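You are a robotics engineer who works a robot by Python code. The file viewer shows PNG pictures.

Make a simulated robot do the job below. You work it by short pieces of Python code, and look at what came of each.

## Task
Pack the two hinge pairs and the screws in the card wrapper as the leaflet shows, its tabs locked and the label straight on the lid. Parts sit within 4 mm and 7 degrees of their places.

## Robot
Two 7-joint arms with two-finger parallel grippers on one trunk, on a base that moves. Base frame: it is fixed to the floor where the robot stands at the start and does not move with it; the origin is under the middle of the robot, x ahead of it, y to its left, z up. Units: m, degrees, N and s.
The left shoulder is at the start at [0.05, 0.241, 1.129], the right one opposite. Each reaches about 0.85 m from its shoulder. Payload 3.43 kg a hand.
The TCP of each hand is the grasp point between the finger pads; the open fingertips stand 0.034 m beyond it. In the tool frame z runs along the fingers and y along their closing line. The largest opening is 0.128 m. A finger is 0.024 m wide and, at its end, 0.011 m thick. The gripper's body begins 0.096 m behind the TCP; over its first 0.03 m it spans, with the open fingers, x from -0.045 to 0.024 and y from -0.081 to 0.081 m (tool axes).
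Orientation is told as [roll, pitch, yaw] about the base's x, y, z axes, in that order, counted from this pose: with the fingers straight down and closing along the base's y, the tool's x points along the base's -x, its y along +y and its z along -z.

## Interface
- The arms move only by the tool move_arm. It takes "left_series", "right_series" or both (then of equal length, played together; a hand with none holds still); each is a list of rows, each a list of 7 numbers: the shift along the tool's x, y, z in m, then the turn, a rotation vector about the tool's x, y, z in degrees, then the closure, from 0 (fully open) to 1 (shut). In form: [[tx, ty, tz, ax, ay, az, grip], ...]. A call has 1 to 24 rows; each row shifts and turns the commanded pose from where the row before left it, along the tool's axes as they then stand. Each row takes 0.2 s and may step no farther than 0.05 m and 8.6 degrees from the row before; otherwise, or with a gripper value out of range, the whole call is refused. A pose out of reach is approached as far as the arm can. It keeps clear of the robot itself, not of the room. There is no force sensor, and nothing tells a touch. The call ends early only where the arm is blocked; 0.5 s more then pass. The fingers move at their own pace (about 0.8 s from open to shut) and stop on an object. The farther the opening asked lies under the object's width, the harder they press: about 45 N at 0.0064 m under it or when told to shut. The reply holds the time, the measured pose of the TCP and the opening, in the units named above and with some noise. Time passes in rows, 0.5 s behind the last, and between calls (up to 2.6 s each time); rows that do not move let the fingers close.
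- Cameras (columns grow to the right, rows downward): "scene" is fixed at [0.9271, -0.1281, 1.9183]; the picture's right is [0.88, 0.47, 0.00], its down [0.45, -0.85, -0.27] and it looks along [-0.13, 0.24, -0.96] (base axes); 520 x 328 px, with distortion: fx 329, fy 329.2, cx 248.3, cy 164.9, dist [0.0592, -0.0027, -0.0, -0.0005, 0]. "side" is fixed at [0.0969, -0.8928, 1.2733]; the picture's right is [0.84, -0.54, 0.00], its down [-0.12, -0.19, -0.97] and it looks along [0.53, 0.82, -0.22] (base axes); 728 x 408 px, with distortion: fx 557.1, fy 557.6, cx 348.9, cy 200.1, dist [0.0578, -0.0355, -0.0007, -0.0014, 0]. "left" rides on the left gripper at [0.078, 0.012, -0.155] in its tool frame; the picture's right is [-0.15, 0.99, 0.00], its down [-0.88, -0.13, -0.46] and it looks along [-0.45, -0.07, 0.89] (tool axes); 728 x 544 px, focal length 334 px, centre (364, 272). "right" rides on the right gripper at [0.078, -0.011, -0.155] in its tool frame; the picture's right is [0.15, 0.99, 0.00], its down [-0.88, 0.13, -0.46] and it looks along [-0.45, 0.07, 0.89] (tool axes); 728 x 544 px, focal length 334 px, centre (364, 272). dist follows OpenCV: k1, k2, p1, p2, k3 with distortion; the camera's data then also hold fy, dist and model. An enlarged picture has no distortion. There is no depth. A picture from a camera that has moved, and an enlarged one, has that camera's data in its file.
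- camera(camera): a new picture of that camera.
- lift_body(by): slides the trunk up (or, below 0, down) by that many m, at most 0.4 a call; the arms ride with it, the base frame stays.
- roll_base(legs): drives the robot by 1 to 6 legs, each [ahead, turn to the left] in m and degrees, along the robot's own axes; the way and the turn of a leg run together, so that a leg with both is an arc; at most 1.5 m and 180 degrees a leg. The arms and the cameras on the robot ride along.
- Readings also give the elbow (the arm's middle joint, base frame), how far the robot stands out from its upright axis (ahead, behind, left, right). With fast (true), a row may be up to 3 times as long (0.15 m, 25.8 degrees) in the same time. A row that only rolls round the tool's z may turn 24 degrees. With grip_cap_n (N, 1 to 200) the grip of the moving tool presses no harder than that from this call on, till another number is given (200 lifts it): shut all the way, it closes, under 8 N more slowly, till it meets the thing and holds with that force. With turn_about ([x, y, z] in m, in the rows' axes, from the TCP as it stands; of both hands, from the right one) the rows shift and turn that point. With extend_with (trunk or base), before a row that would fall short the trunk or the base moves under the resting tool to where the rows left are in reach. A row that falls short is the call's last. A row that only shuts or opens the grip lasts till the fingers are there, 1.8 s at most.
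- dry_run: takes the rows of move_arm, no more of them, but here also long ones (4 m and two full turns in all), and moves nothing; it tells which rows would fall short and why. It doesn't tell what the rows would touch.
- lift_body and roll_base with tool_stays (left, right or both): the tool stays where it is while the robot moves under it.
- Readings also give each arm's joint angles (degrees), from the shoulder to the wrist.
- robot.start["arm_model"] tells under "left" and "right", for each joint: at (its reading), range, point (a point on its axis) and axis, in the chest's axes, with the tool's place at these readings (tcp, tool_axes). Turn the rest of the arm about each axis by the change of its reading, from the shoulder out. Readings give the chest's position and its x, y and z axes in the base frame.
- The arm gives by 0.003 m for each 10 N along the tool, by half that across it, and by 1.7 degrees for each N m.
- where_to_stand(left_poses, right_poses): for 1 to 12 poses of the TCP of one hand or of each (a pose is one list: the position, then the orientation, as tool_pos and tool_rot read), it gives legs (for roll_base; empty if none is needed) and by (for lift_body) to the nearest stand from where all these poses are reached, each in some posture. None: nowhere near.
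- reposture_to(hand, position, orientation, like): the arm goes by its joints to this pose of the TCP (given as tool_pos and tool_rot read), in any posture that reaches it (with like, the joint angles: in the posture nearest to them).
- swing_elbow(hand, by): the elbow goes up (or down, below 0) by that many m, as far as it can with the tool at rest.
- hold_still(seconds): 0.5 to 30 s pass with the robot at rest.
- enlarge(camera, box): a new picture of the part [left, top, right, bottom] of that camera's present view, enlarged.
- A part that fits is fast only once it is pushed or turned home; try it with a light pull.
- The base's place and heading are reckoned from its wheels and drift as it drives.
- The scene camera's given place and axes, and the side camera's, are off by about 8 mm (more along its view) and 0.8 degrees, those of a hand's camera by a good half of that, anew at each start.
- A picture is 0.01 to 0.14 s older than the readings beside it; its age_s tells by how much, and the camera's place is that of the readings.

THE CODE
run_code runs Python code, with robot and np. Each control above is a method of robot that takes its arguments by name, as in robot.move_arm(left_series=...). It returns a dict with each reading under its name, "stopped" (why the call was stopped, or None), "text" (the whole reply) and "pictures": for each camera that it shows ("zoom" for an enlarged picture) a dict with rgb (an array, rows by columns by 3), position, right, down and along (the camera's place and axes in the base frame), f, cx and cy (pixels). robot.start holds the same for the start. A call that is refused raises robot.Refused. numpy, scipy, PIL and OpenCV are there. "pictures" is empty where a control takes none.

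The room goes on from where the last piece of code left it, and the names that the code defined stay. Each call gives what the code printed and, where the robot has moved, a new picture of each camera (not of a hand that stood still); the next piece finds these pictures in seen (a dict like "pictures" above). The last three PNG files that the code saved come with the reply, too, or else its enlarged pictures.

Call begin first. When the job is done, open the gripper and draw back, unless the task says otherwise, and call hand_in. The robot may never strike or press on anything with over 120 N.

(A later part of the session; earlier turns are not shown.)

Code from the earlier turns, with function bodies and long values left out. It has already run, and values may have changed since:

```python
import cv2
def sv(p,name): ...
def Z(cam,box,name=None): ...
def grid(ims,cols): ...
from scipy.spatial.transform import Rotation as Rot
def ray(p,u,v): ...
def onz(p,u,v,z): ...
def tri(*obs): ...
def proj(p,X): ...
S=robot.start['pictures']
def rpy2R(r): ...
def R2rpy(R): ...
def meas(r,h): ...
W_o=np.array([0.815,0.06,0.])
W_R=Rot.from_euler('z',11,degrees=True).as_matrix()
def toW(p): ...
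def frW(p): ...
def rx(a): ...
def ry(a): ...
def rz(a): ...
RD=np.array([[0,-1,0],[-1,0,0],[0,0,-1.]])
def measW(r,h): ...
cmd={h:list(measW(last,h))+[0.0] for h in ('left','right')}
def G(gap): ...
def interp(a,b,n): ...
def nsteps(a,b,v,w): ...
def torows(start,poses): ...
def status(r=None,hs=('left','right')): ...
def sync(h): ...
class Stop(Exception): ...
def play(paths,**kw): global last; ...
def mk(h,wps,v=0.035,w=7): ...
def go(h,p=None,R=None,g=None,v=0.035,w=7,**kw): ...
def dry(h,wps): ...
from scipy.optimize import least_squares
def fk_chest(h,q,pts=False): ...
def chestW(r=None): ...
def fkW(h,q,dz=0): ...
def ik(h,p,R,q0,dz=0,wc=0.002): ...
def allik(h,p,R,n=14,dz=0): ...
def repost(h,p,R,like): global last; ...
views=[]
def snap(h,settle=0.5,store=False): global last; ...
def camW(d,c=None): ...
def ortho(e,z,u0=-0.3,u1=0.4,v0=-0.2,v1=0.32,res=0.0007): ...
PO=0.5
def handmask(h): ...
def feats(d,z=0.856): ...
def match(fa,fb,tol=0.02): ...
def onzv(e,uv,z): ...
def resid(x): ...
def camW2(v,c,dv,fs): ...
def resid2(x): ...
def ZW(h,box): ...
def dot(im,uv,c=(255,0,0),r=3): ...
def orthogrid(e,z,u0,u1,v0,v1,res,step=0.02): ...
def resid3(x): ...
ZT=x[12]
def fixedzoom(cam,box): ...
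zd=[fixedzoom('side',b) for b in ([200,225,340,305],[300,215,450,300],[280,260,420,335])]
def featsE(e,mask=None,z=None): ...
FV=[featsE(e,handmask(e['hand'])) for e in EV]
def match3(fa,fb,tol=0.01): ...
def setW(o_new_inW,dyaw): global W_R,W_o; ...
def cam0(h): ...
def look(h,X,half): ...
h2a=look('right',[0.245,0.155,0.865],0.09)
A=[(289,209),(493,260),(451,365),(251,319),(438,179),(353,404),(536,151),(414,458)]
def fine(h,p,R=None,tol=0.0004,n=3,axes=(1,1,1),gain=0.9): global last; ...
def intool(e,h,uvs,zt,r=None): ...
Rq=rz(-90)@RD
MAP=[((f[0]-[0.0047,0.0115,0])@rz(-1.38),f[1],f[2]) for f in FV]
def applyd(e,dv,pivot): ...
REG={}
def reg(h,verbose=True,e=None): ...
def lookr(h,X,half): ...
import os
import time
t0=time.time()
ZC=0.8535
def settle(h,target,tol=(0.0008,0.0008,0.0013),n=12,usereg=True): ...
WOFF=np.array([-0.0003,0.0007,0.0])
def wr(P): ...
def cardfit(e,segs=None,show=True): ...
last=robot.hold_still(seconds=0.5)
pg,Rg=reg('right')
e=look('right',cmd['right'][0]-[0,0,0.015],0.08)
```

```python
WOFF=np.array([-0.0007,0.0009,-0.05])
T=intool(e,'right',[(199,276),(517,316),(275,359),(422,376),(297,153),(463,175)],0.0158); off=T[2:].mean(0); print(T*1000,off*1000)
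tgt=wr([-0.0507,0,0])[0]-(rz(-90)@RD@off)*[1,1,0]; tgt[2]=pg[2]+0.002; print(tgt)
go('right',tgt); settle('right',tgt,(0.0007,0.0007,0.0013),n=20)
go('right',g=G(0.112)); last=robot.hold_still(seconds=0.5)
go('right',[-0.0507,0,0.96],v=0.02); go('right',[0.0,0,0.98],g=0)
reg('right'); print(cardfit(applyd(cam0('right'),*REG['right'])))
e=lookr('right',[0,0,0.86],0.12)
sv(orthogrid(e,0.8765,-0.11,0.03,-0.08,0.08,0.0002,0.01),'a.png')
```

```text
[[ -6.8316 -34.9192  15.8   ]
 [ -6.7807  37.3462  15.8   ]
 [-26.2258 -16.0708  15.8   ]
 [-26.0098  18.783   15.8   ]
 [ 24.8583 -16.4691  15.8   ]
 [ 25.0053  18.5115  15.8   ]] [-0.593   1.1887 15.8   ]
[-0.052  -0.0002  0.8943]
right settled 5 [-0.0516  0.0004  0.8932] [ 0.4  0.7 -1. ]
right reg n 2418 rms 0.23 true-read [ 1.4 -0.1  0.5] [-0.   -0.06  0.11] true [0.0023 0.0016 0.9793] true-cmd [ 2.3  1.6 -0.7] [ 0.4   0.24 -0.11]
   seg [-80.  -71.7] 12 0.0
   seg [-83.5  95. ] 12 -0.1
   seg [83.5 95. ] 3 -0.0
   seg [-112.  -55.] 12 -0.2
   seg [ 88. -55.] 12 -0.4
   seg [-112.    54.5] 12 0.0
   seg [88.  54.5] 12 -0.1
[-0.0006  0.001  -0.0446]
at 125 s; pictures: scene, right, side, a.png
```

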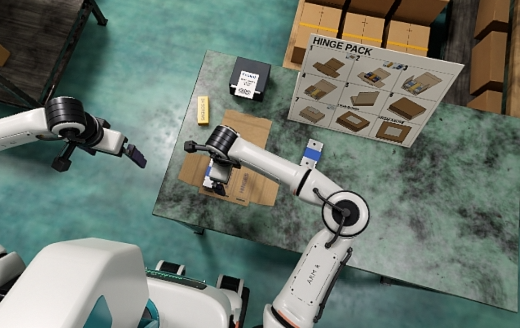

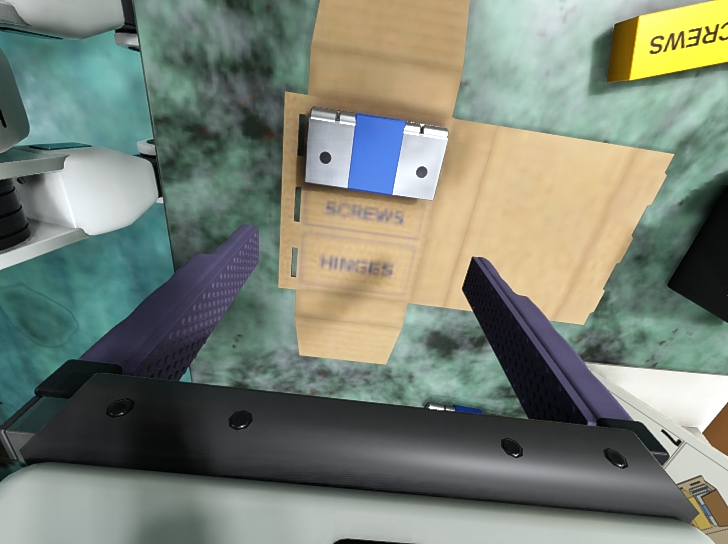

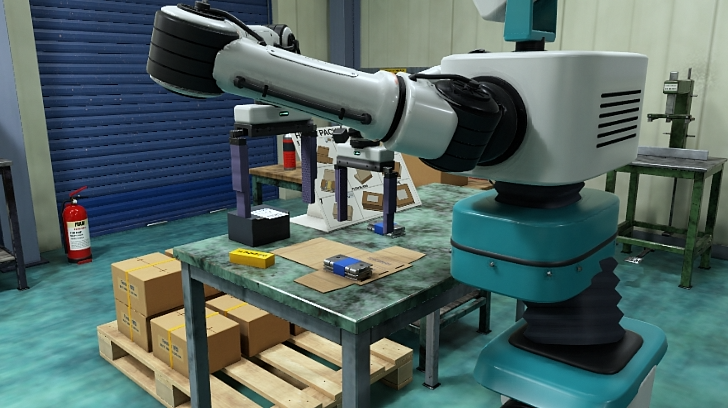

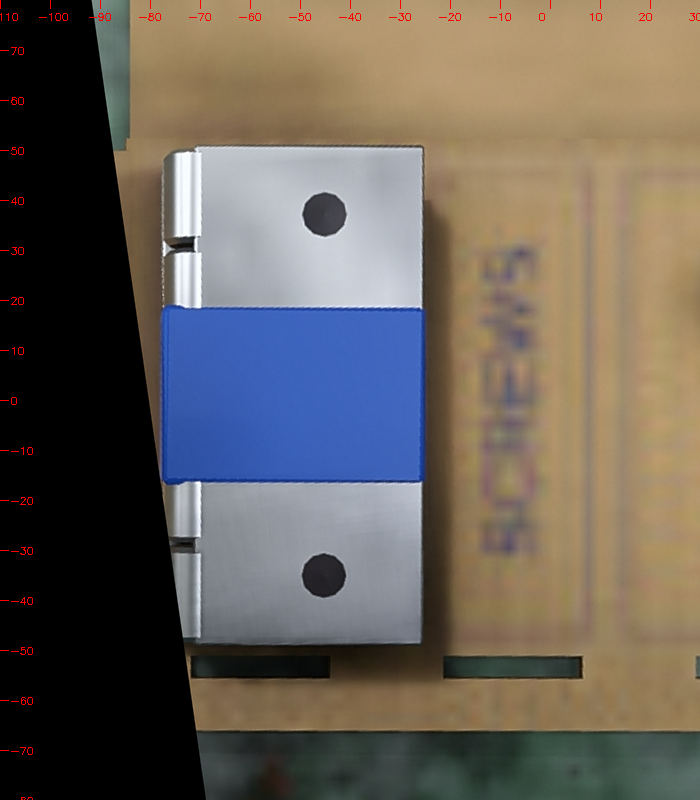

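```python
WOFF=np.array([-0.0006,0.001,-0.05])
c2=np.mean([onz(h2a,u+.5,v+.5,0.8735) for u,v in A[:4]],0); print(c2)
wps=[([0.2,0.0,0.99],rz(-180)@RD),([0.24,0.05,0.98],rz(-276.7)@RD),([c2[0],c2[1],0.95],None)]
print(dry('right',wps))
play({'right':mk('right',wps,w=8)}); status(hs=('right',)); reg('right')
e=lookr('right',[c2[0],c2[1],0.8735],0.09); h2c=e
sv(orthogrid(e,0.8735,0.18,0.31,0.08,0.23,0.0002,0.01),'a.png')
```

```text
[0.2428 0.1532 0.8735]
every row is in reach
right p [0.2414 0.1519 0.9496] err mm [-1.4 -1.3 -0.4] rot [ 0.   0.1 -0.1] gap 0.1278 q [100.1, 36.2, -115.0, 63.1, -73.9, 77.0, 123.6] elb [ 0.36 -0.12  1.25]
right reg n 1583 rms 0.25 true-read [-1.2  0.   1.5] [-0.03  0.08  0.08] true [0.2402 0.152  0.9511] true-cmd [-2.6 -1.2  1.1] [-0.02  0.18 -0.04]
at 132 s; pictures: scene, right, side, a.png
```

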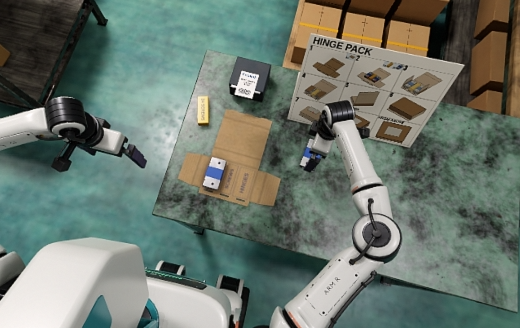

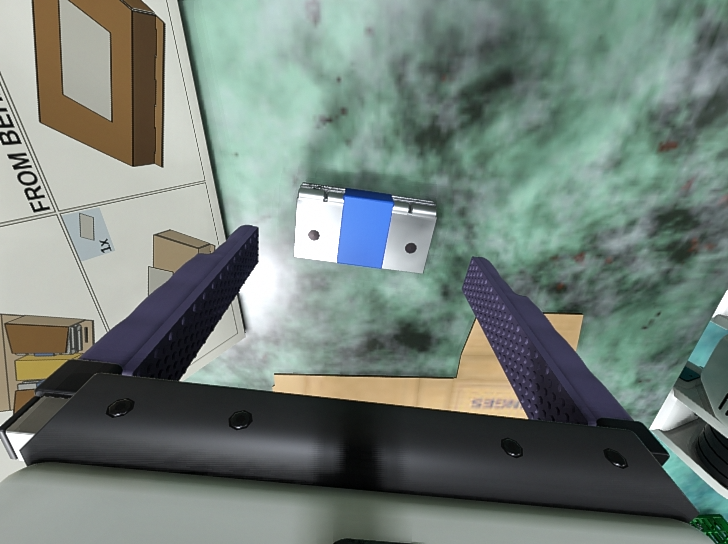

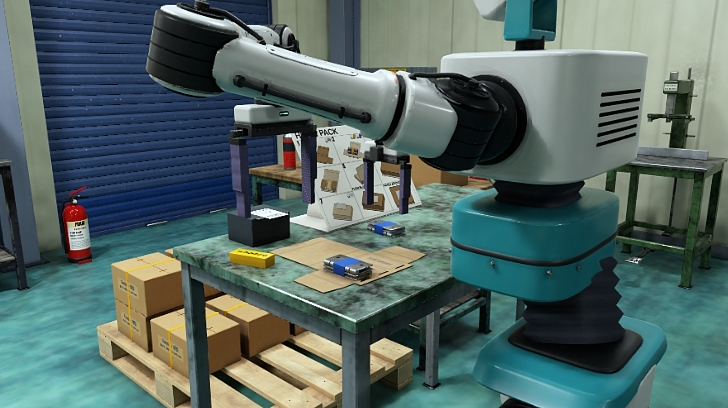

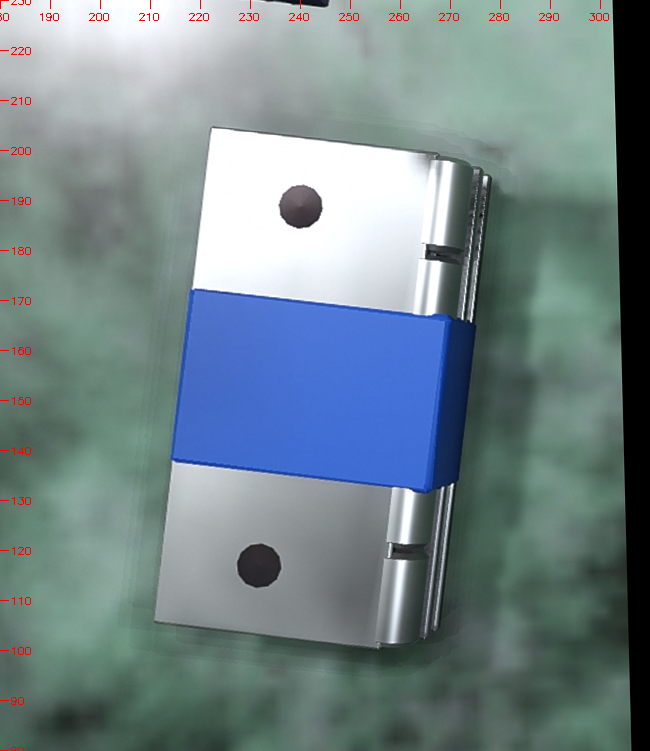

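```python
go('right',[0.2425,0.1525,0.91],v=0.02,g=G(0.12)); go('right',[0.2425,0.1525,0.889],v=0.01)
settle('right',[0.2421,0.1522,0.889],(0.0015,0.002,0.0015))
go('right',g=1.0); last=robot.hold_still(seconds=0.5); pg,Rg=reg('right'); status(hs=('right',))
go('right',cmd['right'][0]+[0,0,0.05],v=0.015)
play({'right':mk('right',[([0.23,0.03,0.95],None),([0.15,0.0,0.95],rz(-180)@RD),([0.0507,0,0.94],Rq),([0.0507,0,0.905],Rq)],v=0.025,w=7)})
reg('right'); print(cardfit(applyd(cam0('right'),*REG['right'])))
e=look('right',cmd['right'][0]-[0,0,0.015],0.08); sv(e,'a.png')
```

```text
right settled 1 [0.2426 0.151  0.8891] [ 0.5 -1.2  0.1]
right reg n 511 rms 0.34 true-read [-0.4 -1.4 -0.1] [-0.04  0.07  0.13] true [0.2426 0.1508 0.8889] true-cmd [ 0.2 -2.2  0.2] [-0.02  0.17  0.01]
right p [0.2429 0.1523 0.889 ] err mm [ 0.6 -0.8  0.3] rot [ 0.   0.1 -0.1] gap 0.1 q [94.0, 34.5, -117.2, 60.3, -74.2, 70.2, 122.6] elb [ 0.35 -0.11  1.22]
right reg n 785 rms 0.26 true-read [ 0.8 -0.4  0.7] [-0.08  0.07  0.04] true [0.0518 0.0004 0.9038] true-cmd [ 1.1  0.4 -1.2] [ 0.02 -0.03 -0.28]
   seg [-80.  -71.7] 8 0.1
   seg [-83.5  95. ] 8 0.1
   seg [83.5 95. ] 10 0.1
   seg [-112.  -55.] 0 None
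   seg [ 88. -55.] 5 -0.3
   seg [-112.    54.5] 0 None
   seg [88.  54.5] 5 -0.1
[-0.0004  0.001   0.0061]
at 146 s; pictures: scene, right, side, a.png
```

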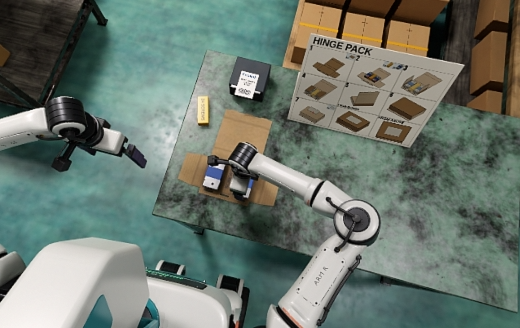

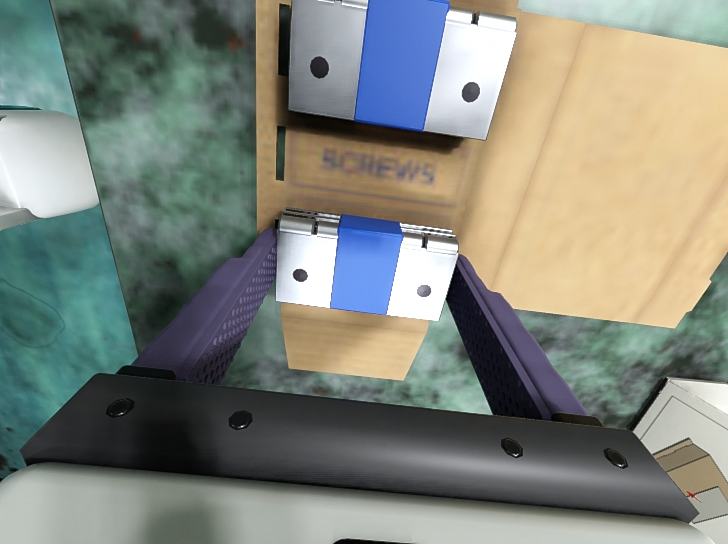

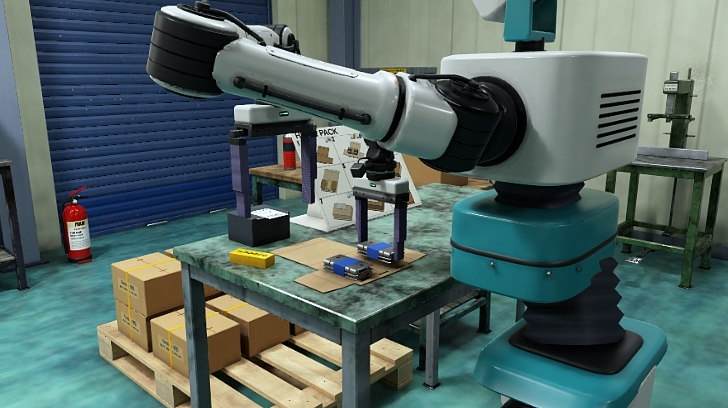

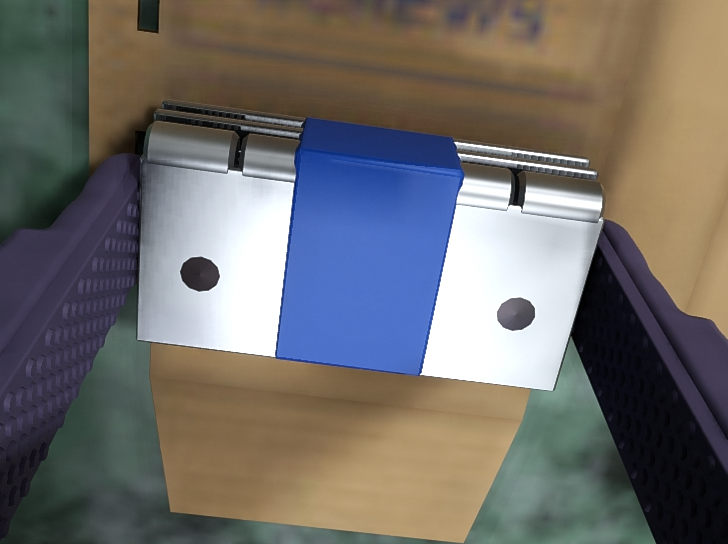

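```python
MNT={}
Wn_o,Wn_R=W_o.copy(),W_R.copy(); W_o=np.array([0.815,0.06,0.]); W_R=rz(11)
for h in('left','right'):
    ts=[];Ms=[]
    for v in views:
        if v['hand']!=h: continue
        ec=camW(v); p,R=v['tool']; ts.append(R.T@(ec['position']-p)); Ms.append(R.T@np.stack([ec['right'],ec['down'],ec['along']],1))
    MNT[h]=(np.median(ts,0),Rot.from_matrix(np.array(Ms)).mean().as_matrix()); print(h,MNT[h][0],np.std(ts,0))
W_o,W_R=Wn_o,Wn_R
def toolof(e):
    t,M=MNT[e['hand']]; R=np.stack([e['right'],e['down'],e['along']],1)@M.T; return e['position']-R@t,R
def intool(e,h,uvs,zt):
    p,R=toolof(e); out=[]
    for u,v in uvs:
        o,d=ray(e,u+.5,v+.5); o=R.T@(o-p); d=R.T@d; out.append(o+d*(zt-o[2])/d[2])
    return np.array(out)
def reg(h,verbose=True,e=None):
    e=e or cam0(h); p,R=toolof(e)
    m=np.full((544,728),255,np.uint8); m[365:]=0
    hsv=cv2.cvtColor(e['rgb'],cv2.COLOR_RGB2HSV); m[cv2.dilate(((hsv[...,0]>100)&(hsv[...,0]<150)&(hsv[...,1]>50)).astype(np.uint8),np.ones((3,3)))>0]=0
    uv=[];X=[]
    try:
        f=featsE(e,m)
        for fv in MAP:
            mm=match3(f,fv,0.008)
            if mm: uv.append(mm[0]);X.append(mm[1])
    except Exception as ex: print('reg err',ex)
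    if not uv: print('no match'); REG[h]=(np.zeros(6),p); return p,R
    uv=np.concatenate(uv);X=np.concatenate(X)
    s_=least_squares(lambda d:np.r_[(proj(applyd(e,d,p),X)-uv).ravel(),d[:3]*1000,np.degrees(d[3:])*10],np.zeros(6),x_scale=0.001,loss='soft_l1',f_scale=0.7)
    d=s_.x; REG[h]=(d,p); pt=p+d[:3]; Rt=cv2.Rodrigues(d[3:].copy())[0]@R
    if verbose: print(h,'reg n',len(X),'true-read',np.round(d[:3]*1000,1),'true',pt,'true-cmd',np.round((pt-cmd[h][0])*1000,1),np.round(np.degrees(Rot.from_matrix(Rt@cmd[h][1].T).as_rotvec()),2),'pic-last',np.round((p-measW(last,h)[0])*1000,1))
    return pt,Rt
T=intool(e,'right',[(200,274),(516,314),(276,356),(421,374),(297,152),(463,174)],0.0154); off=T[2:].mean(0); print(T*1000,off*1000)
reg('right')
```

```text
left [ 0.0729  0.0096 -0.1496] [0.0011 0.0013 0.0011]
right [ 0.0861 -0.0126 -0.1543] [0.0007 0.0004 0.0006]
[[ -6.191  -36.4323  15.4   ]
 [ -6.0129  35.8189  15.4   ]
 [-25.356  -17.4515  15.4   ]
 [-25.3824  17.1685  15.4   ]
 [ 25.4673 -18.0877  15.4   ]
 [ 25.6895  17.1267  15.4   ]] [ 0.1046 -0.311  15.4   ]
right reg n 862 true-read [ 0.7 -0.4  0.7] true [0.0523 0.0002 0.9038] true-cmd [ 1.6  0.2 -1.2] [ 0.05 -0.18 -0.33] pic-last [ 0.6 -0.2 -0.1]
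at 146 s; pictures: none, as the robot has not moved
```

```python
tgt=wr([0.0507,0,0])[0]-(Rq@off)*[1,1,0]; tgt[2]=0.8889+0.003+0.002
go('right',tgt,v=0.005); settle('right',tgt,(0.0007,0.0007,0.0013),n=20)
go('right',g=G(0.112)); last=robot.hold_still(seconds=0.5)
go('right',[0.0507,0,0.96],v=0.02); go('right',[0.06,0,0.99],g=0)
reg('right'); print(cardfit(applyd(cam0('right'),*REG['right']),show=False))
e=lookr('right',[0,0,0.86],0.13)
sv(orthogrid(e,0.8765,-0.10,0.10,-0.08,0.08,0.0002,0.01),'a.png')
go('right',[0.25,-0.03,1.02],v=0.04)
print(dry('left',[([-0.2,0.1,1.0],rz(105)@RD),([-0.17,0.17,0.96],None),([-0.165,0.215,0.95],None),([-0.165,0.215,0.89],None)]))
print(dry('left',[([-0.2,0.1,1.0],rz(15)@RD),([-0.165,0.215,0.95],None),([-0.165,0.215,0.89],None)]))
```

```text
right settled 4 [0.0504 0.0011 0.8938] [ 0.2 -0.1 -0.1]
right reg n 2318 true-read [0.5 0.8 0.6] true [ 0.0616 -0.001   0.9898] true-cmd [ 1.6 -1.  -0.2] [ 0.24 -0.08 -0.27] pic-last [ 0.3 -0.2 -1. ]
[-0.0004  0.0009  0.0015]
left hand would fall short: row 3, 4 (row 3: the arm is stretched; short by 0.03 m and 0.0 degrees; no clear posture reaches the last pose from here; it does with the base 0.1 m ahead and 0.0 to the left; it does with the tool turned by [27.0, 12.0, 0.0] degrees about the base axes; with extend_with the robot looks for a place from which the rows are in reach)
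left hand would fall short: row 2, 3 (row 2: the arm is stretched; short by 0.033 m and 0.0 degrees; no clear posture reaches the last pose from here; it does with the base 0.1 m ahead and 0.0 to the left; it does with the tool turned by [27.0, 12.0, 0.0] degrees about the base axes; with extend_with the robot looks for a place from which the rows are in reach)
at 153 s; pictures: scene, right, side, a.png
```

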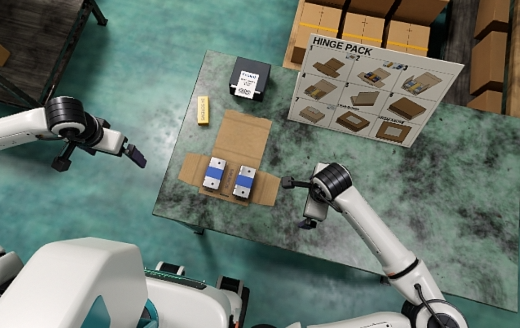

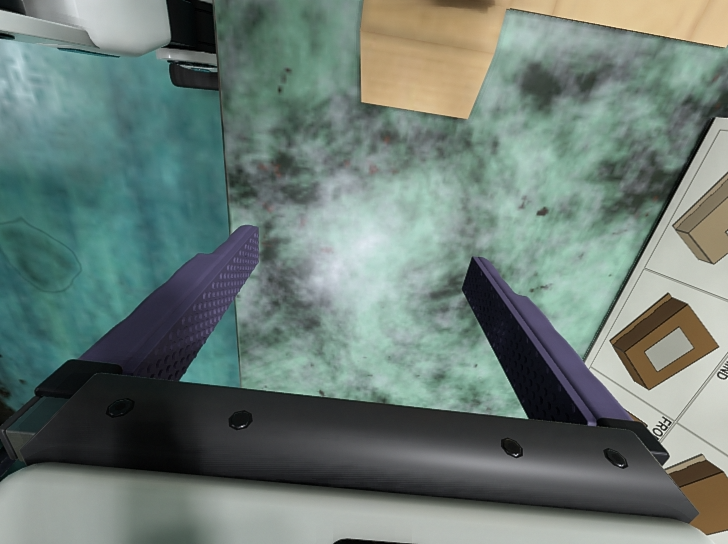

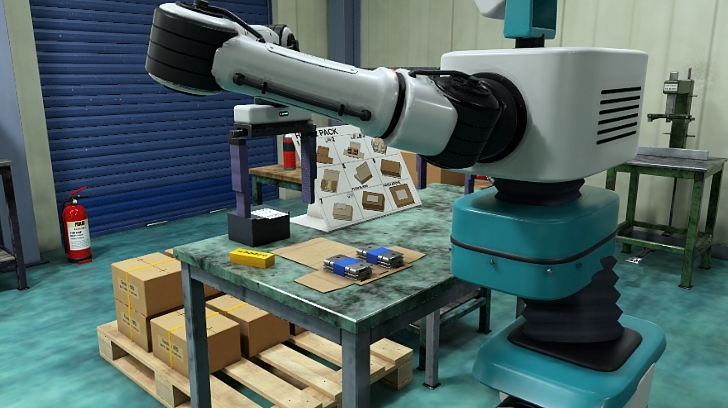

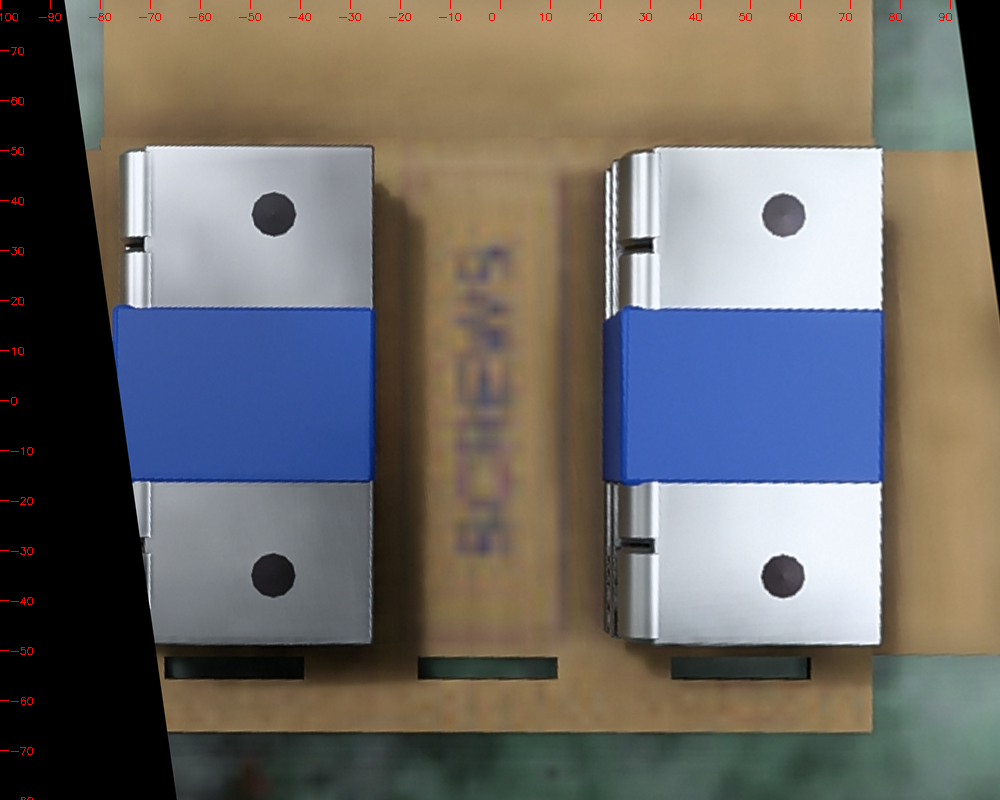

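```python
def fixed(cam,box=None):
    d=dict(robot.enlarge(camera=cam,box=[int(b) for b in box])['pictures']['zoom'] if box else robot.camera(camera=cam)['pictures'][cam]); d['hand']=cam; return camW(d)
es=fixed('side'); print(es['position'])
for uv in [(452,235),(452,275),(443,60),(474,375)]:
    o,d=ray(es,*uv); print(uv,[o+d*(u-o[0])/d[0] for u in(-0.2,-0.15,-0.1)])
print('table edge',[onz(es,*uv,0.8505) for uv in [(356,321),(440,282),(600,209)]])
go('right',[0.25,-0.1,1.0],rz(-90)@RD)
e=cam0('right'); sv(e,'a.png')
```

```text
[-0.848  -0.8136  1.2743]
(452, 235) [array([-0.2   , -0.3669,  1.0444]), array([-0.15  , -0.3324,  1.0266]), array([-0.1   , -0.298 ,  1.0089])]
(452, 275) [array([-0.2   , -0.3692,  0.984 ]), array([-0.15  , -0.335 ,  0.9616]), array([-0.1   , -0.3007,  0.9392])]
(443, 60) [array([-0.2   , -0.3417,  1.2889]), array([-0.15  , -0.3053,  1.29  ]), array([-0.1   , -0.2689,  1.2911])]
(474, 375) [array([-0.2   , -0.4129,  0.8416]), array([-0.15  , -0.382 ,  0.8083]), array([-0.1   , -0.3511,  0.7749])]
table edge [array([-0.2061, -0.1771,  0.8505]), array([ 0.0471, -0.1709,  0.8505]), array([ 0.8994, -0.1527,  0.8505])]
at 155 s; pictures: scene, right, side, a.png
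```

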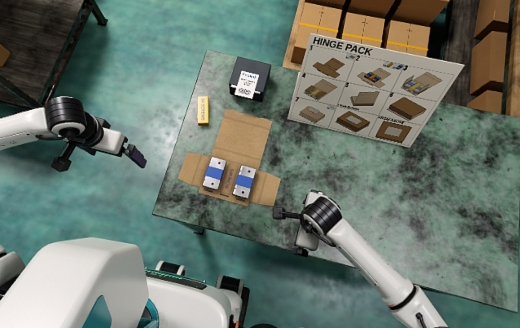

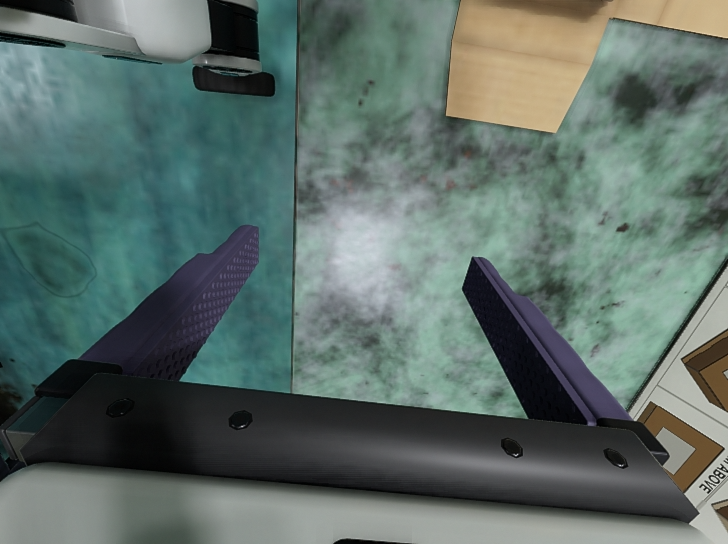

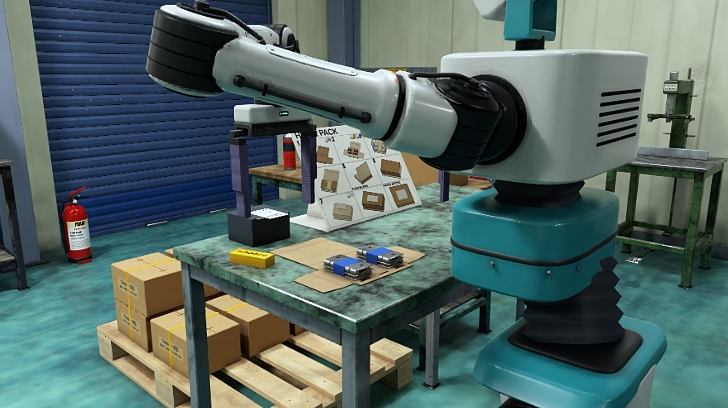

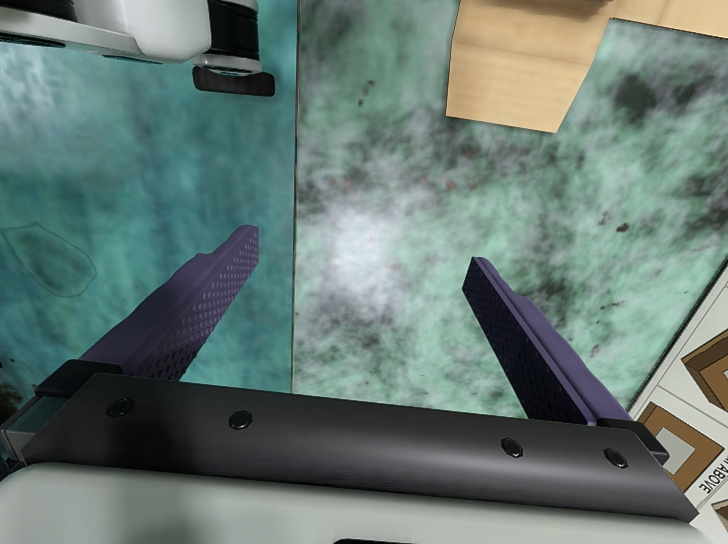

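```python
def learn(h,k=0.25,pose=None):
    p,R=pose or measW(last,h)
    cmd[h][0]=cmd[h][0]+k*(p-cmd[h][0]); cmd[h][1]=Rot.from_rotvec(k*Rot.from_matrix(R@cmd[h][1].T).as_rotvec()).as_matrix()@cmd[h][1]
def rereg(hs=('left','right'),tol=0.03):
    global W_o,W_R
    for it in range(2):
        A_=[];B_=[]
        for h in hs:
            e=cam0(h); f=featsE(e,handmask(h))
            for fv in MAP:
                mm=match3(f,fv,tol if it==0 else 0.006)
                if mm: A_.append(onzv(e,mm[0],ZT)); B_.append(mm[1])
        A_=np.concatenate(A_);B_=np.concatenate(B_)
        s_=least_squares(lambda d:((B_@rz(d[2]).T+[d[0],d[1],0]-A_)[:,:2]*1000).ravel(),np.zeros(3),loss='soft_l1')
        print('rereg',len(A_),s_.x,np.sqrt(np.mean(s_.fun**2))); setW(s_.x[:2],s_.x[2])
go('right',[0.25,-0.05,1.02]); go('left',[-0.12,-0.03,1.03],rz(90)@RD)
robot.roll_base(legs=[[0.07,0]]); last=robot.hold_still(seconds=1.5); print(last['text'])
sync('left');sync('right'); rereg(); status(); print(toW(last['chest position']))
```

```text
clock: 162.7
left_tool_pos: [0.6984, 0.0488, 1.03]
left_tool_rot: [0.1, -0.1, -170.6]
left_finger_gap: 0.1281
left_joint angles: [113.7, 21.2, -108.8, 100.3, -69.6, 77.3, -20.5]
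left_elbow: [0.4532, -0.1148, 1.3265]
right_tool_pos: [1.0662, 0.0905, 1.0187]
right_tool_rot: [0.2, -0.1, 9.5]
right_finger_gap: 0.1277
right_joint angles: [113.4, 68.3, -108.9, 119.5, -81.4, 88.4, -36.6]
right_elbow: [1.3232, -0.0647, 1.2578]
trunk travel left (down, up): [-0.385, 0.017]
robot x, y, heading: [0.8529, -0.3528, 102.9]
stands out: [0.508, 0.28, 0.398, 0.589]
chest position: [0.8535, -0.3537, 1.2147]
chest axes: [[-0.2265, 0.974, 0.0], [-0.974, -0.2265, 0.0], [0.0, 0.0, 1.0]]
rereg 4365 [-0.0018  0.0002 -0.0642] 0.45008195369429277
rereg 4380 [-0.     -0.      0.0057] 0.4585503524871785
left p [-0.1195 -0.0035  1.03  ] err mm [ 0.  0. -0.] rot [-0.  0. -0.] gap 0.1281 q [113.7, 21.2, -108.8, 100.3, -69.6, 77.3, -20.5] elb [-0.39 -0.12  1.33]
right p [ 0.2501 -0.0234  1.0187] err mm [-0.  0. -0.] rot [-0.  0. -0.] gap 0.1277 q [113.4, 68.3, -108.9, 119.5, -81.4, 88.4, -36.6] elb [ 0.48 -0.22  1.26]
[-0.0334 -0.4261  1.2147]
at 163 s; pictures: scene, right, left, side
```

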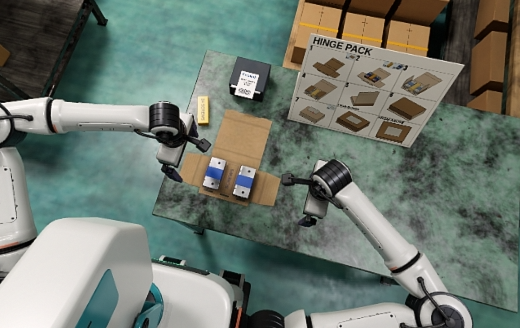

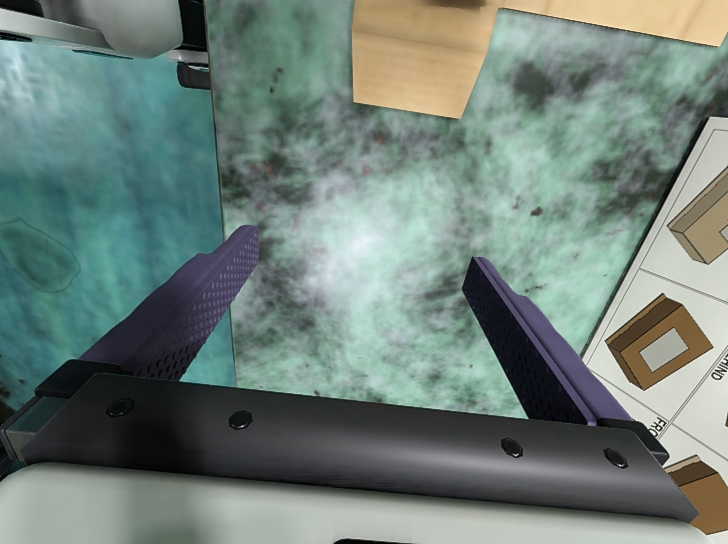

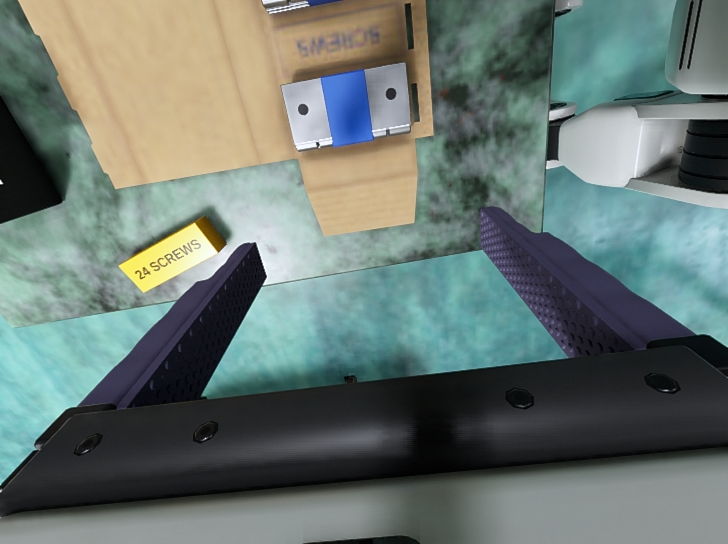

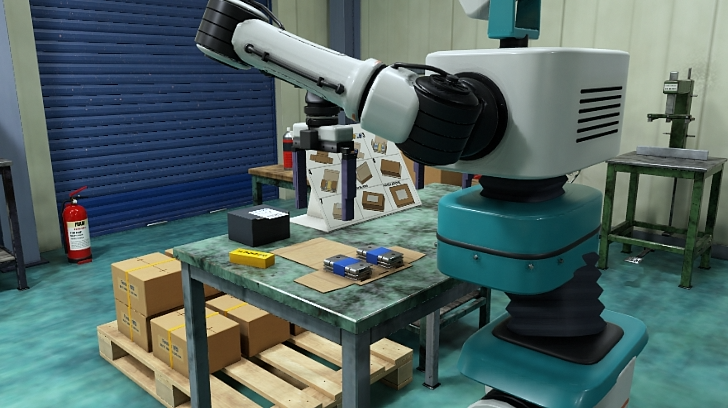

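```python
FIX={}
Wn_o,Wn_R=W_o.copy(),W_R.copy()
W_o=np.array([0.815,0.06,0.]); W_R=rz(11); W_o=frW(np.array([0.0047,0.0115,0.])); W_R=W_R@rz(-1.38)
for cam in('scene','side'):
    d=dict(S[cam]); d['hand']=cam; ec=camW(d); FIX[cam]={k:ec[k] for k in('position','right','down','along')}
W_o,W_R=Wn_o,Wn_R
def fixed(cam,box=None):
    d=dict(robot.enlarge(camera=cam,box=[int(b) for b in box])['pictures']['zoom'] if box else robot.camera(camera=cam)['pictures'][cam]); d['hand']=cam; d.update(FIX[cam]); return d
z1=fixed('side',[280,260,420,335])
a=cv2.cvtColor(zd[2]['rgb'],cv2.COLOR_RGB2GRAY)[200:,:500].astype(np.float32); b=cv2.cvtColor(z1['rgb'],cv2.COLOR_RGB2GRAY)[200:,:500].astype(np.float32)
print('table corner shift px',cv2.phaseCorrelate(a,b))
k1=cam0('left')
go('left',[-0.12,-0.13,1.03],rz(90)@RD); k2=cam0('left')
sv(grid([k1['rgb'],k2['rgb']],2),'a.png')
```

```text
table corner shift px ((-0.029381157206245234, 0.00016052398669330614), 0.9335158946425827)
at 164 s; pictures: scene, left, side, a.png
```

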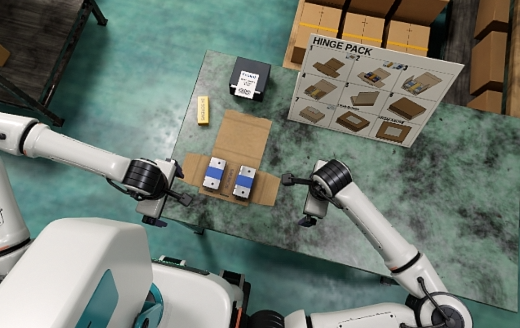

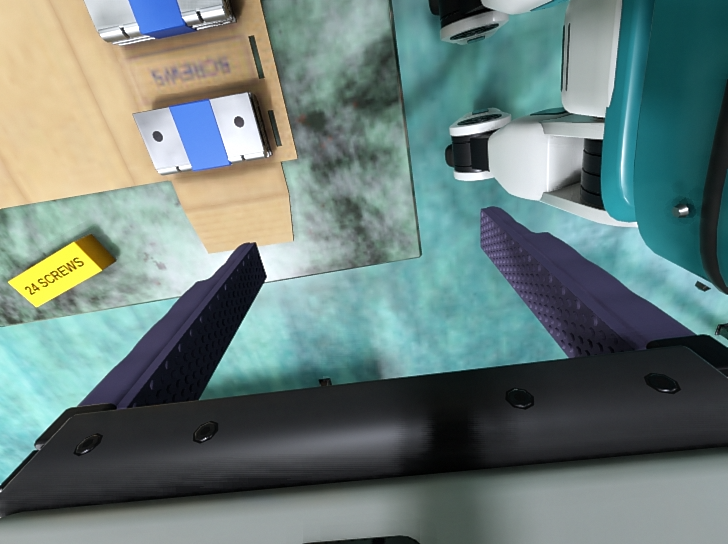

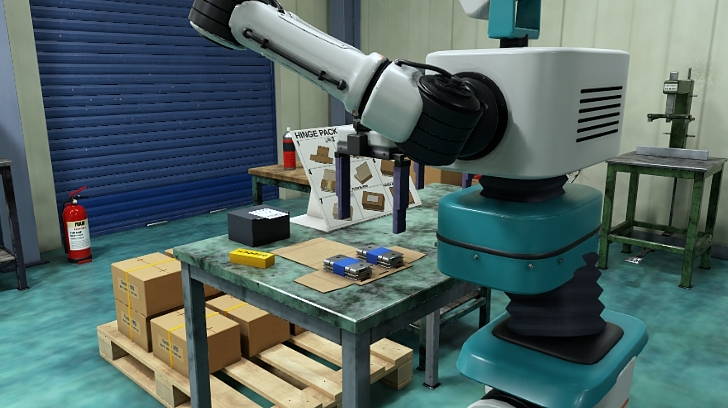

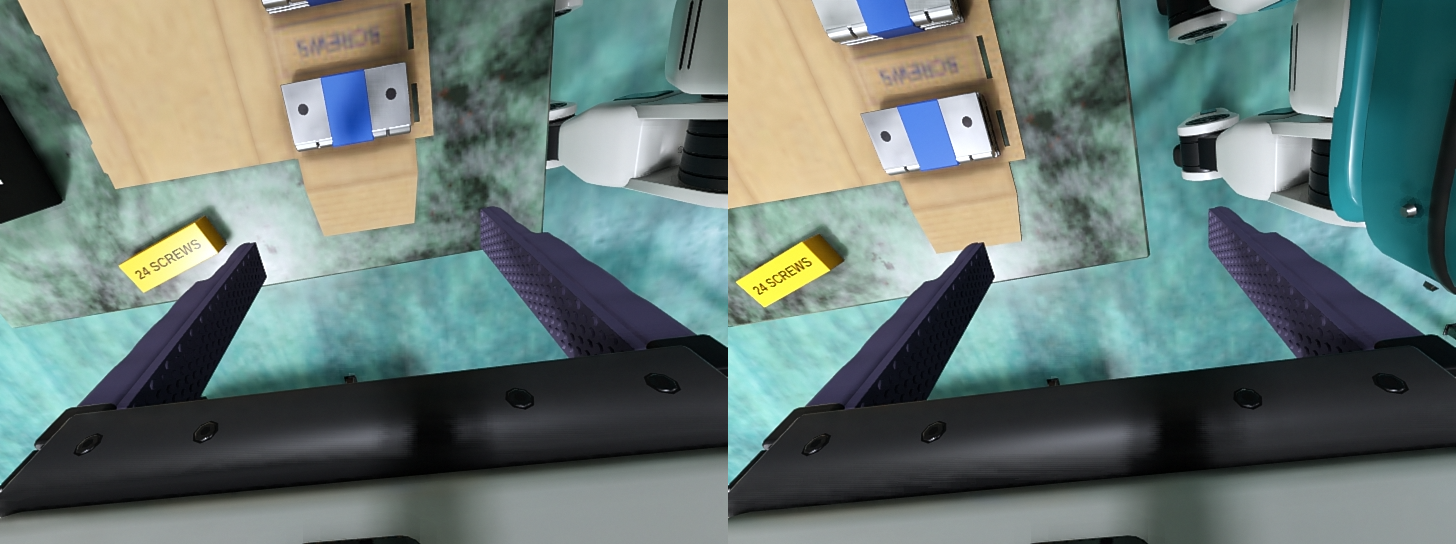

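```python
print(tri((k1,560,140),(k2,488,150)), tri((k1,667,85),(k2,562,108)), onz(k2,605,150,0.8))
go('left',[-0.12,-0.05,1.03])
r=robot.roll_base(legs=[[0.05,0]]); print(r['stopped'],r['text']); last=robot.hold_still(seconds=1.5)
sync('left');sync('right'); rereg(); status(); print(toW(last['chest position']))
```

```text
(array([-0.1585, -0.3422,  0.5517]), [0.0031, 0.0031]) (array([-0.0901, -0.3842,  0.7082]), [0.0012, 0.0012]) [-0.1315 -0.3872  0.8   ]
stopped in leg 1: the robot was blocked (the scanner: something stands in the base's way); the commanded pose is now the measured one clock: 166.7
left_tool_pos: [0.7065, 0.0022, 1.0313]
left_tool_rot: [0.0, 0.0, -170.5]
left_finger_gap: 0.1281
left_joint angles: [116.1, 23.8, -108.3, 111.1, -69.8, 75.5, -12.8]
left_elbow: [0.4446, -0.1276, 1.3368]
right_tool_pos: [1.0662, 0.0905, 1.0187]
right_tool_rot: [0.2, -0.1, 9.5]
right_finger_gap: 0.1277
right_joint angles: [113.4, 68.3, -108.9, 119.5, -81.3, 88.4, -36.6]
right_elbow: [1.3232, -0.0647, 1.2578]
trunk travel left (down, up): [-0.384, 0.017]
robot x, y, heading: [0.8529, -0.3528, 102.9]
stands out: [0.465, 0.28, 0.412, 0.589]
chest position: [0.8535, -0.3537, 1.2145]
chest axes: [[-0.2265, 0.974, 0.0], [-0.974, -0.2265, 0.0], [0.0, 0.0, 1.0]]
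stopped in leg 1: the robot was blocked (the scanner: something stands in the base's way); the commanded pose is now the measured one
rereg 4347 [ 0.0006  0.0003 -0.0022] 0.4967069453045064
rereg 4349 [-0.     -0.     -0.0032] 0.4991341533324372
left p [-0.1197 -0.0511  1.0312] err mm [ 0.  0. -0.] rot [0. 0. 0.] gap 0.1281 q [116.1, 23.8, -108.3, 111.1, -69.8, 75.5, -12.8] elb [-0.4  -0.14  1.34]
right p [ 0.2496 -0.0237  1.0187] err mm [-0.  0. -0.] rot [-0.  0.  0.] gap 0.1277 q [113.4, 68.3, -108.9, 119.5, -81.3, 88.4, -36.6] elb [ 0.48 -0.22  1.26]
[-0.0339 -0.4264  1.2145]
at 168 s; pictures: scene, left, side
```

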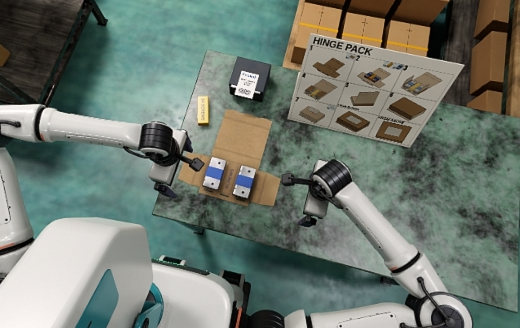

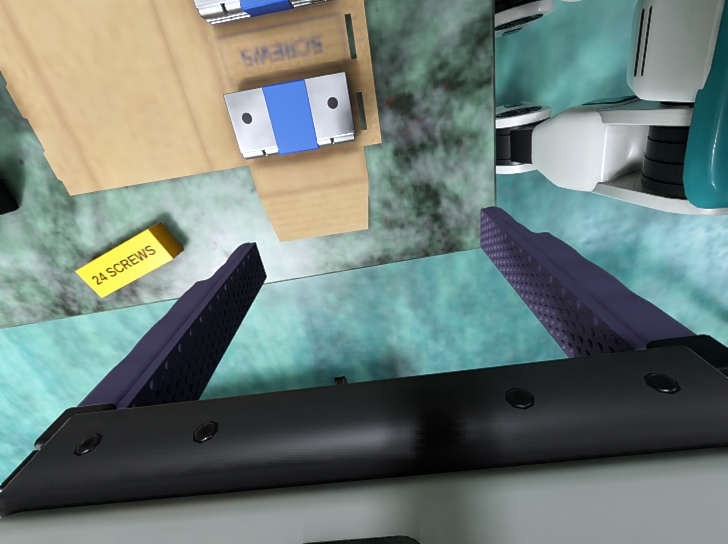

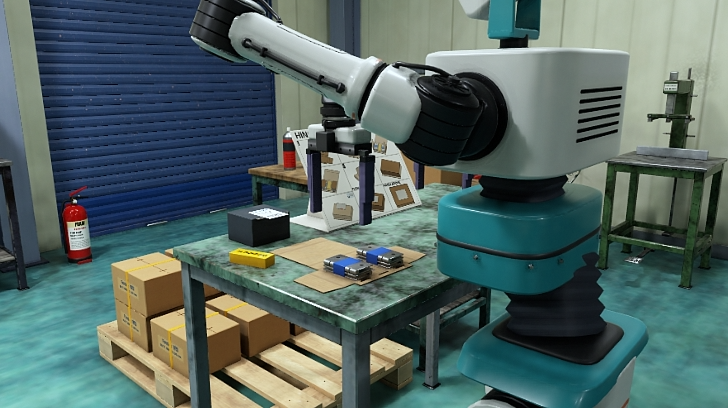

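```python
go('left',[-0.165,0.16,0.97],rz(105)@RD); learn('left'); reg('left')
sb1=lookr('left',[-0.163,0.215,0.875],0.08); sb2=fixed('side',[222,238,292,278])
sv(grid([sb1['rgb'],sb2['rgb']],2),'a.png')
```

```text
left reg n 1105 true-read [-0.9  0.2 -0.8] true [-0.1651  0.1609  0.9703] true-cmd [-0.2  1.1  0.4] [-0.28  0.    0.06] pic-last [0.4 1.6 1.3]
at 170 s; pictures: scene, left, side, a.png
```

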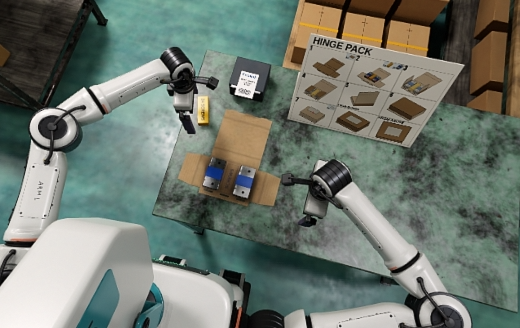

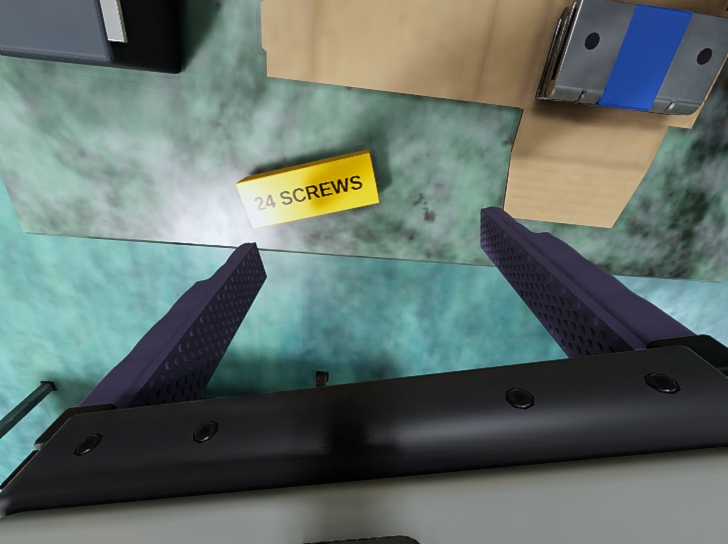

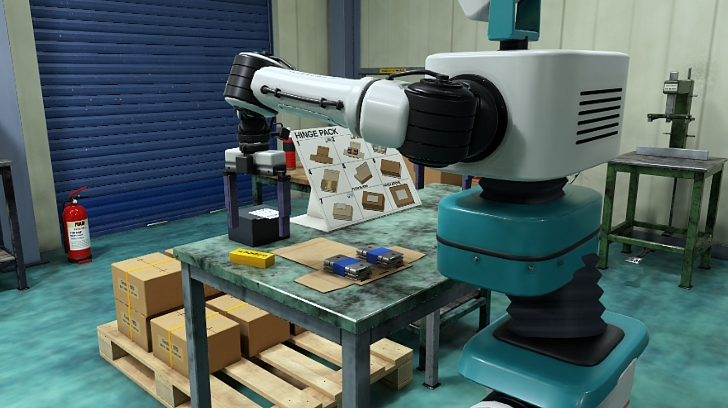

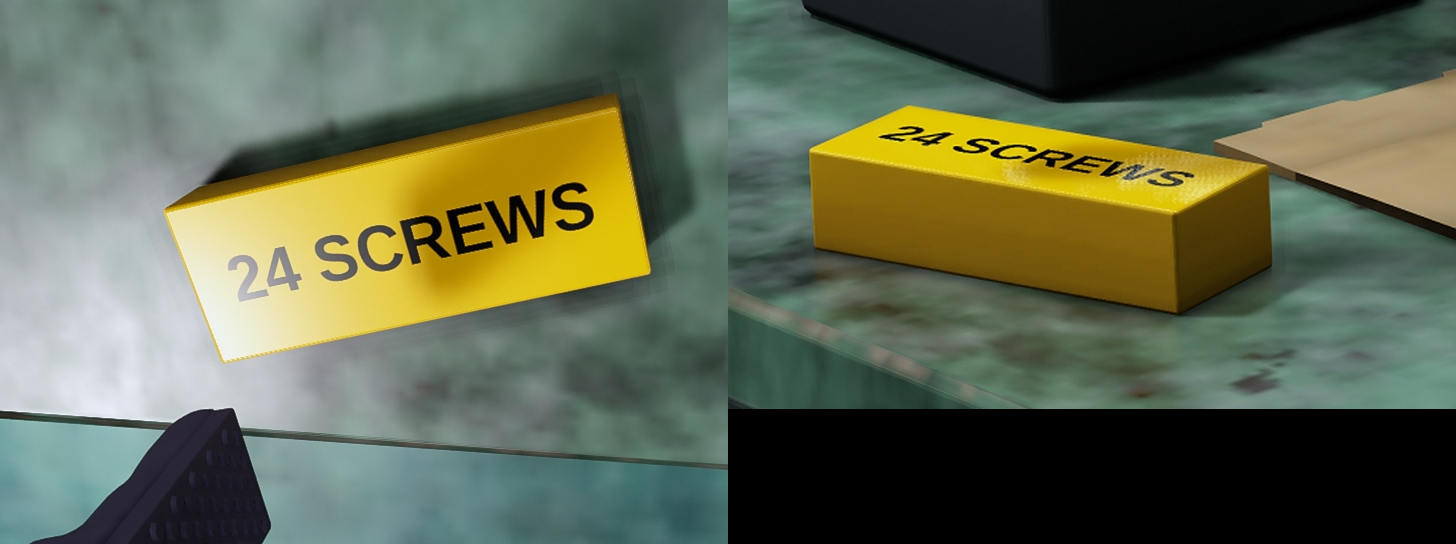

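```python
PS=[]
for a,b in [((164,209),(908-728,105)),((619,108),(1269-728,166)),((651,275),(1175-728,213)),((222,363),(809-728,151))]:
    X,er=tri((sb1,a[0]+.5,a[1]+.5),(sb2,b[0]+.5,b[1]+.5)); PS.append(X); print(X,er)
PS=np.array(PS); cs=PS.mean(0); dd=(PS[0]+PS[3]-PS[1]-PS[2])/2; ang=np.degrees(np.arctan2(dd[1],dd[0])); print(cs,np.linalg.norm(dd),ang,np.linalg.norm(PS[0]-PS[3]))
print(dry('left',[([cs[0],cs[1],0.95],rz(ang)@RD),([cs[0],cs[1],0.892],None)]))
```

```text
[-0.1548  0.2578  0.8743] [0.0001, 0.0001]
[-0.1239  0.163   0.8742] [0.0001, 0.0001]
[-0.1578  0.1519  0.8743] [0.0002, 0.0002]
[-0.1886  0.2469  0.8738] [0.0001, 0.0001]
[-0.1563  0.2049  0.8741] 0.09973739783499584 108.02309031147388 0.03549280047696986
every row is in reach
at 170 s; pictures: scene, side
```

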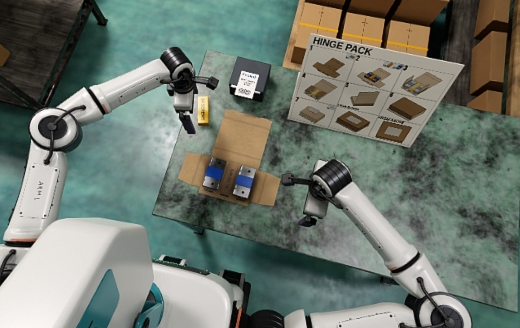

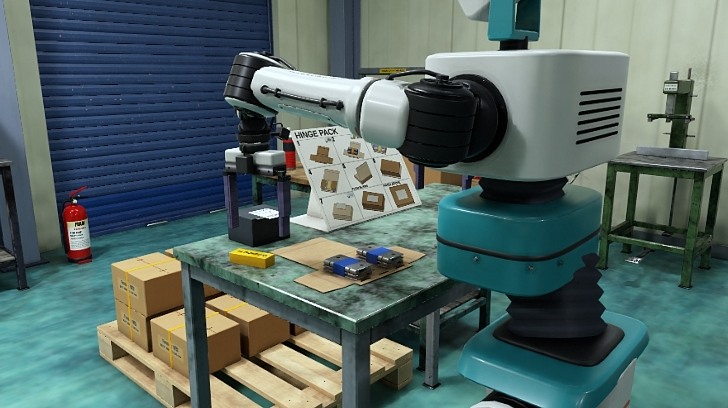

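```python
go('left',[cs[0],cs[1],0.95],rz(ang)@RD,v=0.02); status(hs=('left',))
go('left',[cs[0],cs[1],0.892],v=0.012); status(hs=('left',))
settle('left',[cs[0],cs[1],0.891],(0.0015,0.002,0.0015),n=5)
go('left',g=1.0,grip_cap_n=15); last=robot.hold_still(seconds=0.5); pg,Rg=reg('left'); status(hs=('left',))
go('left',cmd['left'][0]+[0,-0.005,0.055],v=0.015)
print(dry('left',[([-0.08,0.08,0.96],rz(180)@RD),([0,0,0.95],rz(270)@RD),([0,0,0.894],None)]))
e=look('left',cmd['left'][0]-[0,0,0.015],0.08); sv(e,'a.png')
```

```text
left p [-0.1563  0.2036  0.9516] err mm [ 0.  -1.3  1.6] rot [-0.  -0.  -0.1] gap 0.1281 q [91.6, -5.2, -111.2, 21.3, -69.5, 83.9, -50.5] elb [-0.25 -0.08  1.21]
left p [-0.1578  0.2027  0.8936] err mm [-1.5 -2.3  1.6] rot [ 0.1  0.  -0.1] gap 0.1281 q [82.4, -13.6, -107.0, 2.4, -75.2, 81.8, -59.5] elb [-0.21 -0.09  1.16]
no match
no match
no match
no match
left not settled [-0.1578  0.2035  0.8917] [-1.5 -1.4  0.7]
left reg n 14 true-read [ 0.2  0.7 -0.5] true [-0.1577  0.2041  0.8912] true-cmd [-3.  -2.6  2.2] [ 0.15 -0.   -0.09] pic-last [-0.1  0.4 -0.1]
left p [-0.1578  0.203   0.8918] err mm [-3.  -3.7  2.8] rot [ 0.1  0.  -0.1] gap 0.0997 q [82.7, -11.8, -105.0, 6.4, -77.4, 81.2, -57.4] elb [-0.21 -0.09  1.17]
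every row is in reach
at 181 s; pictures: scene, left, side, a.png
```

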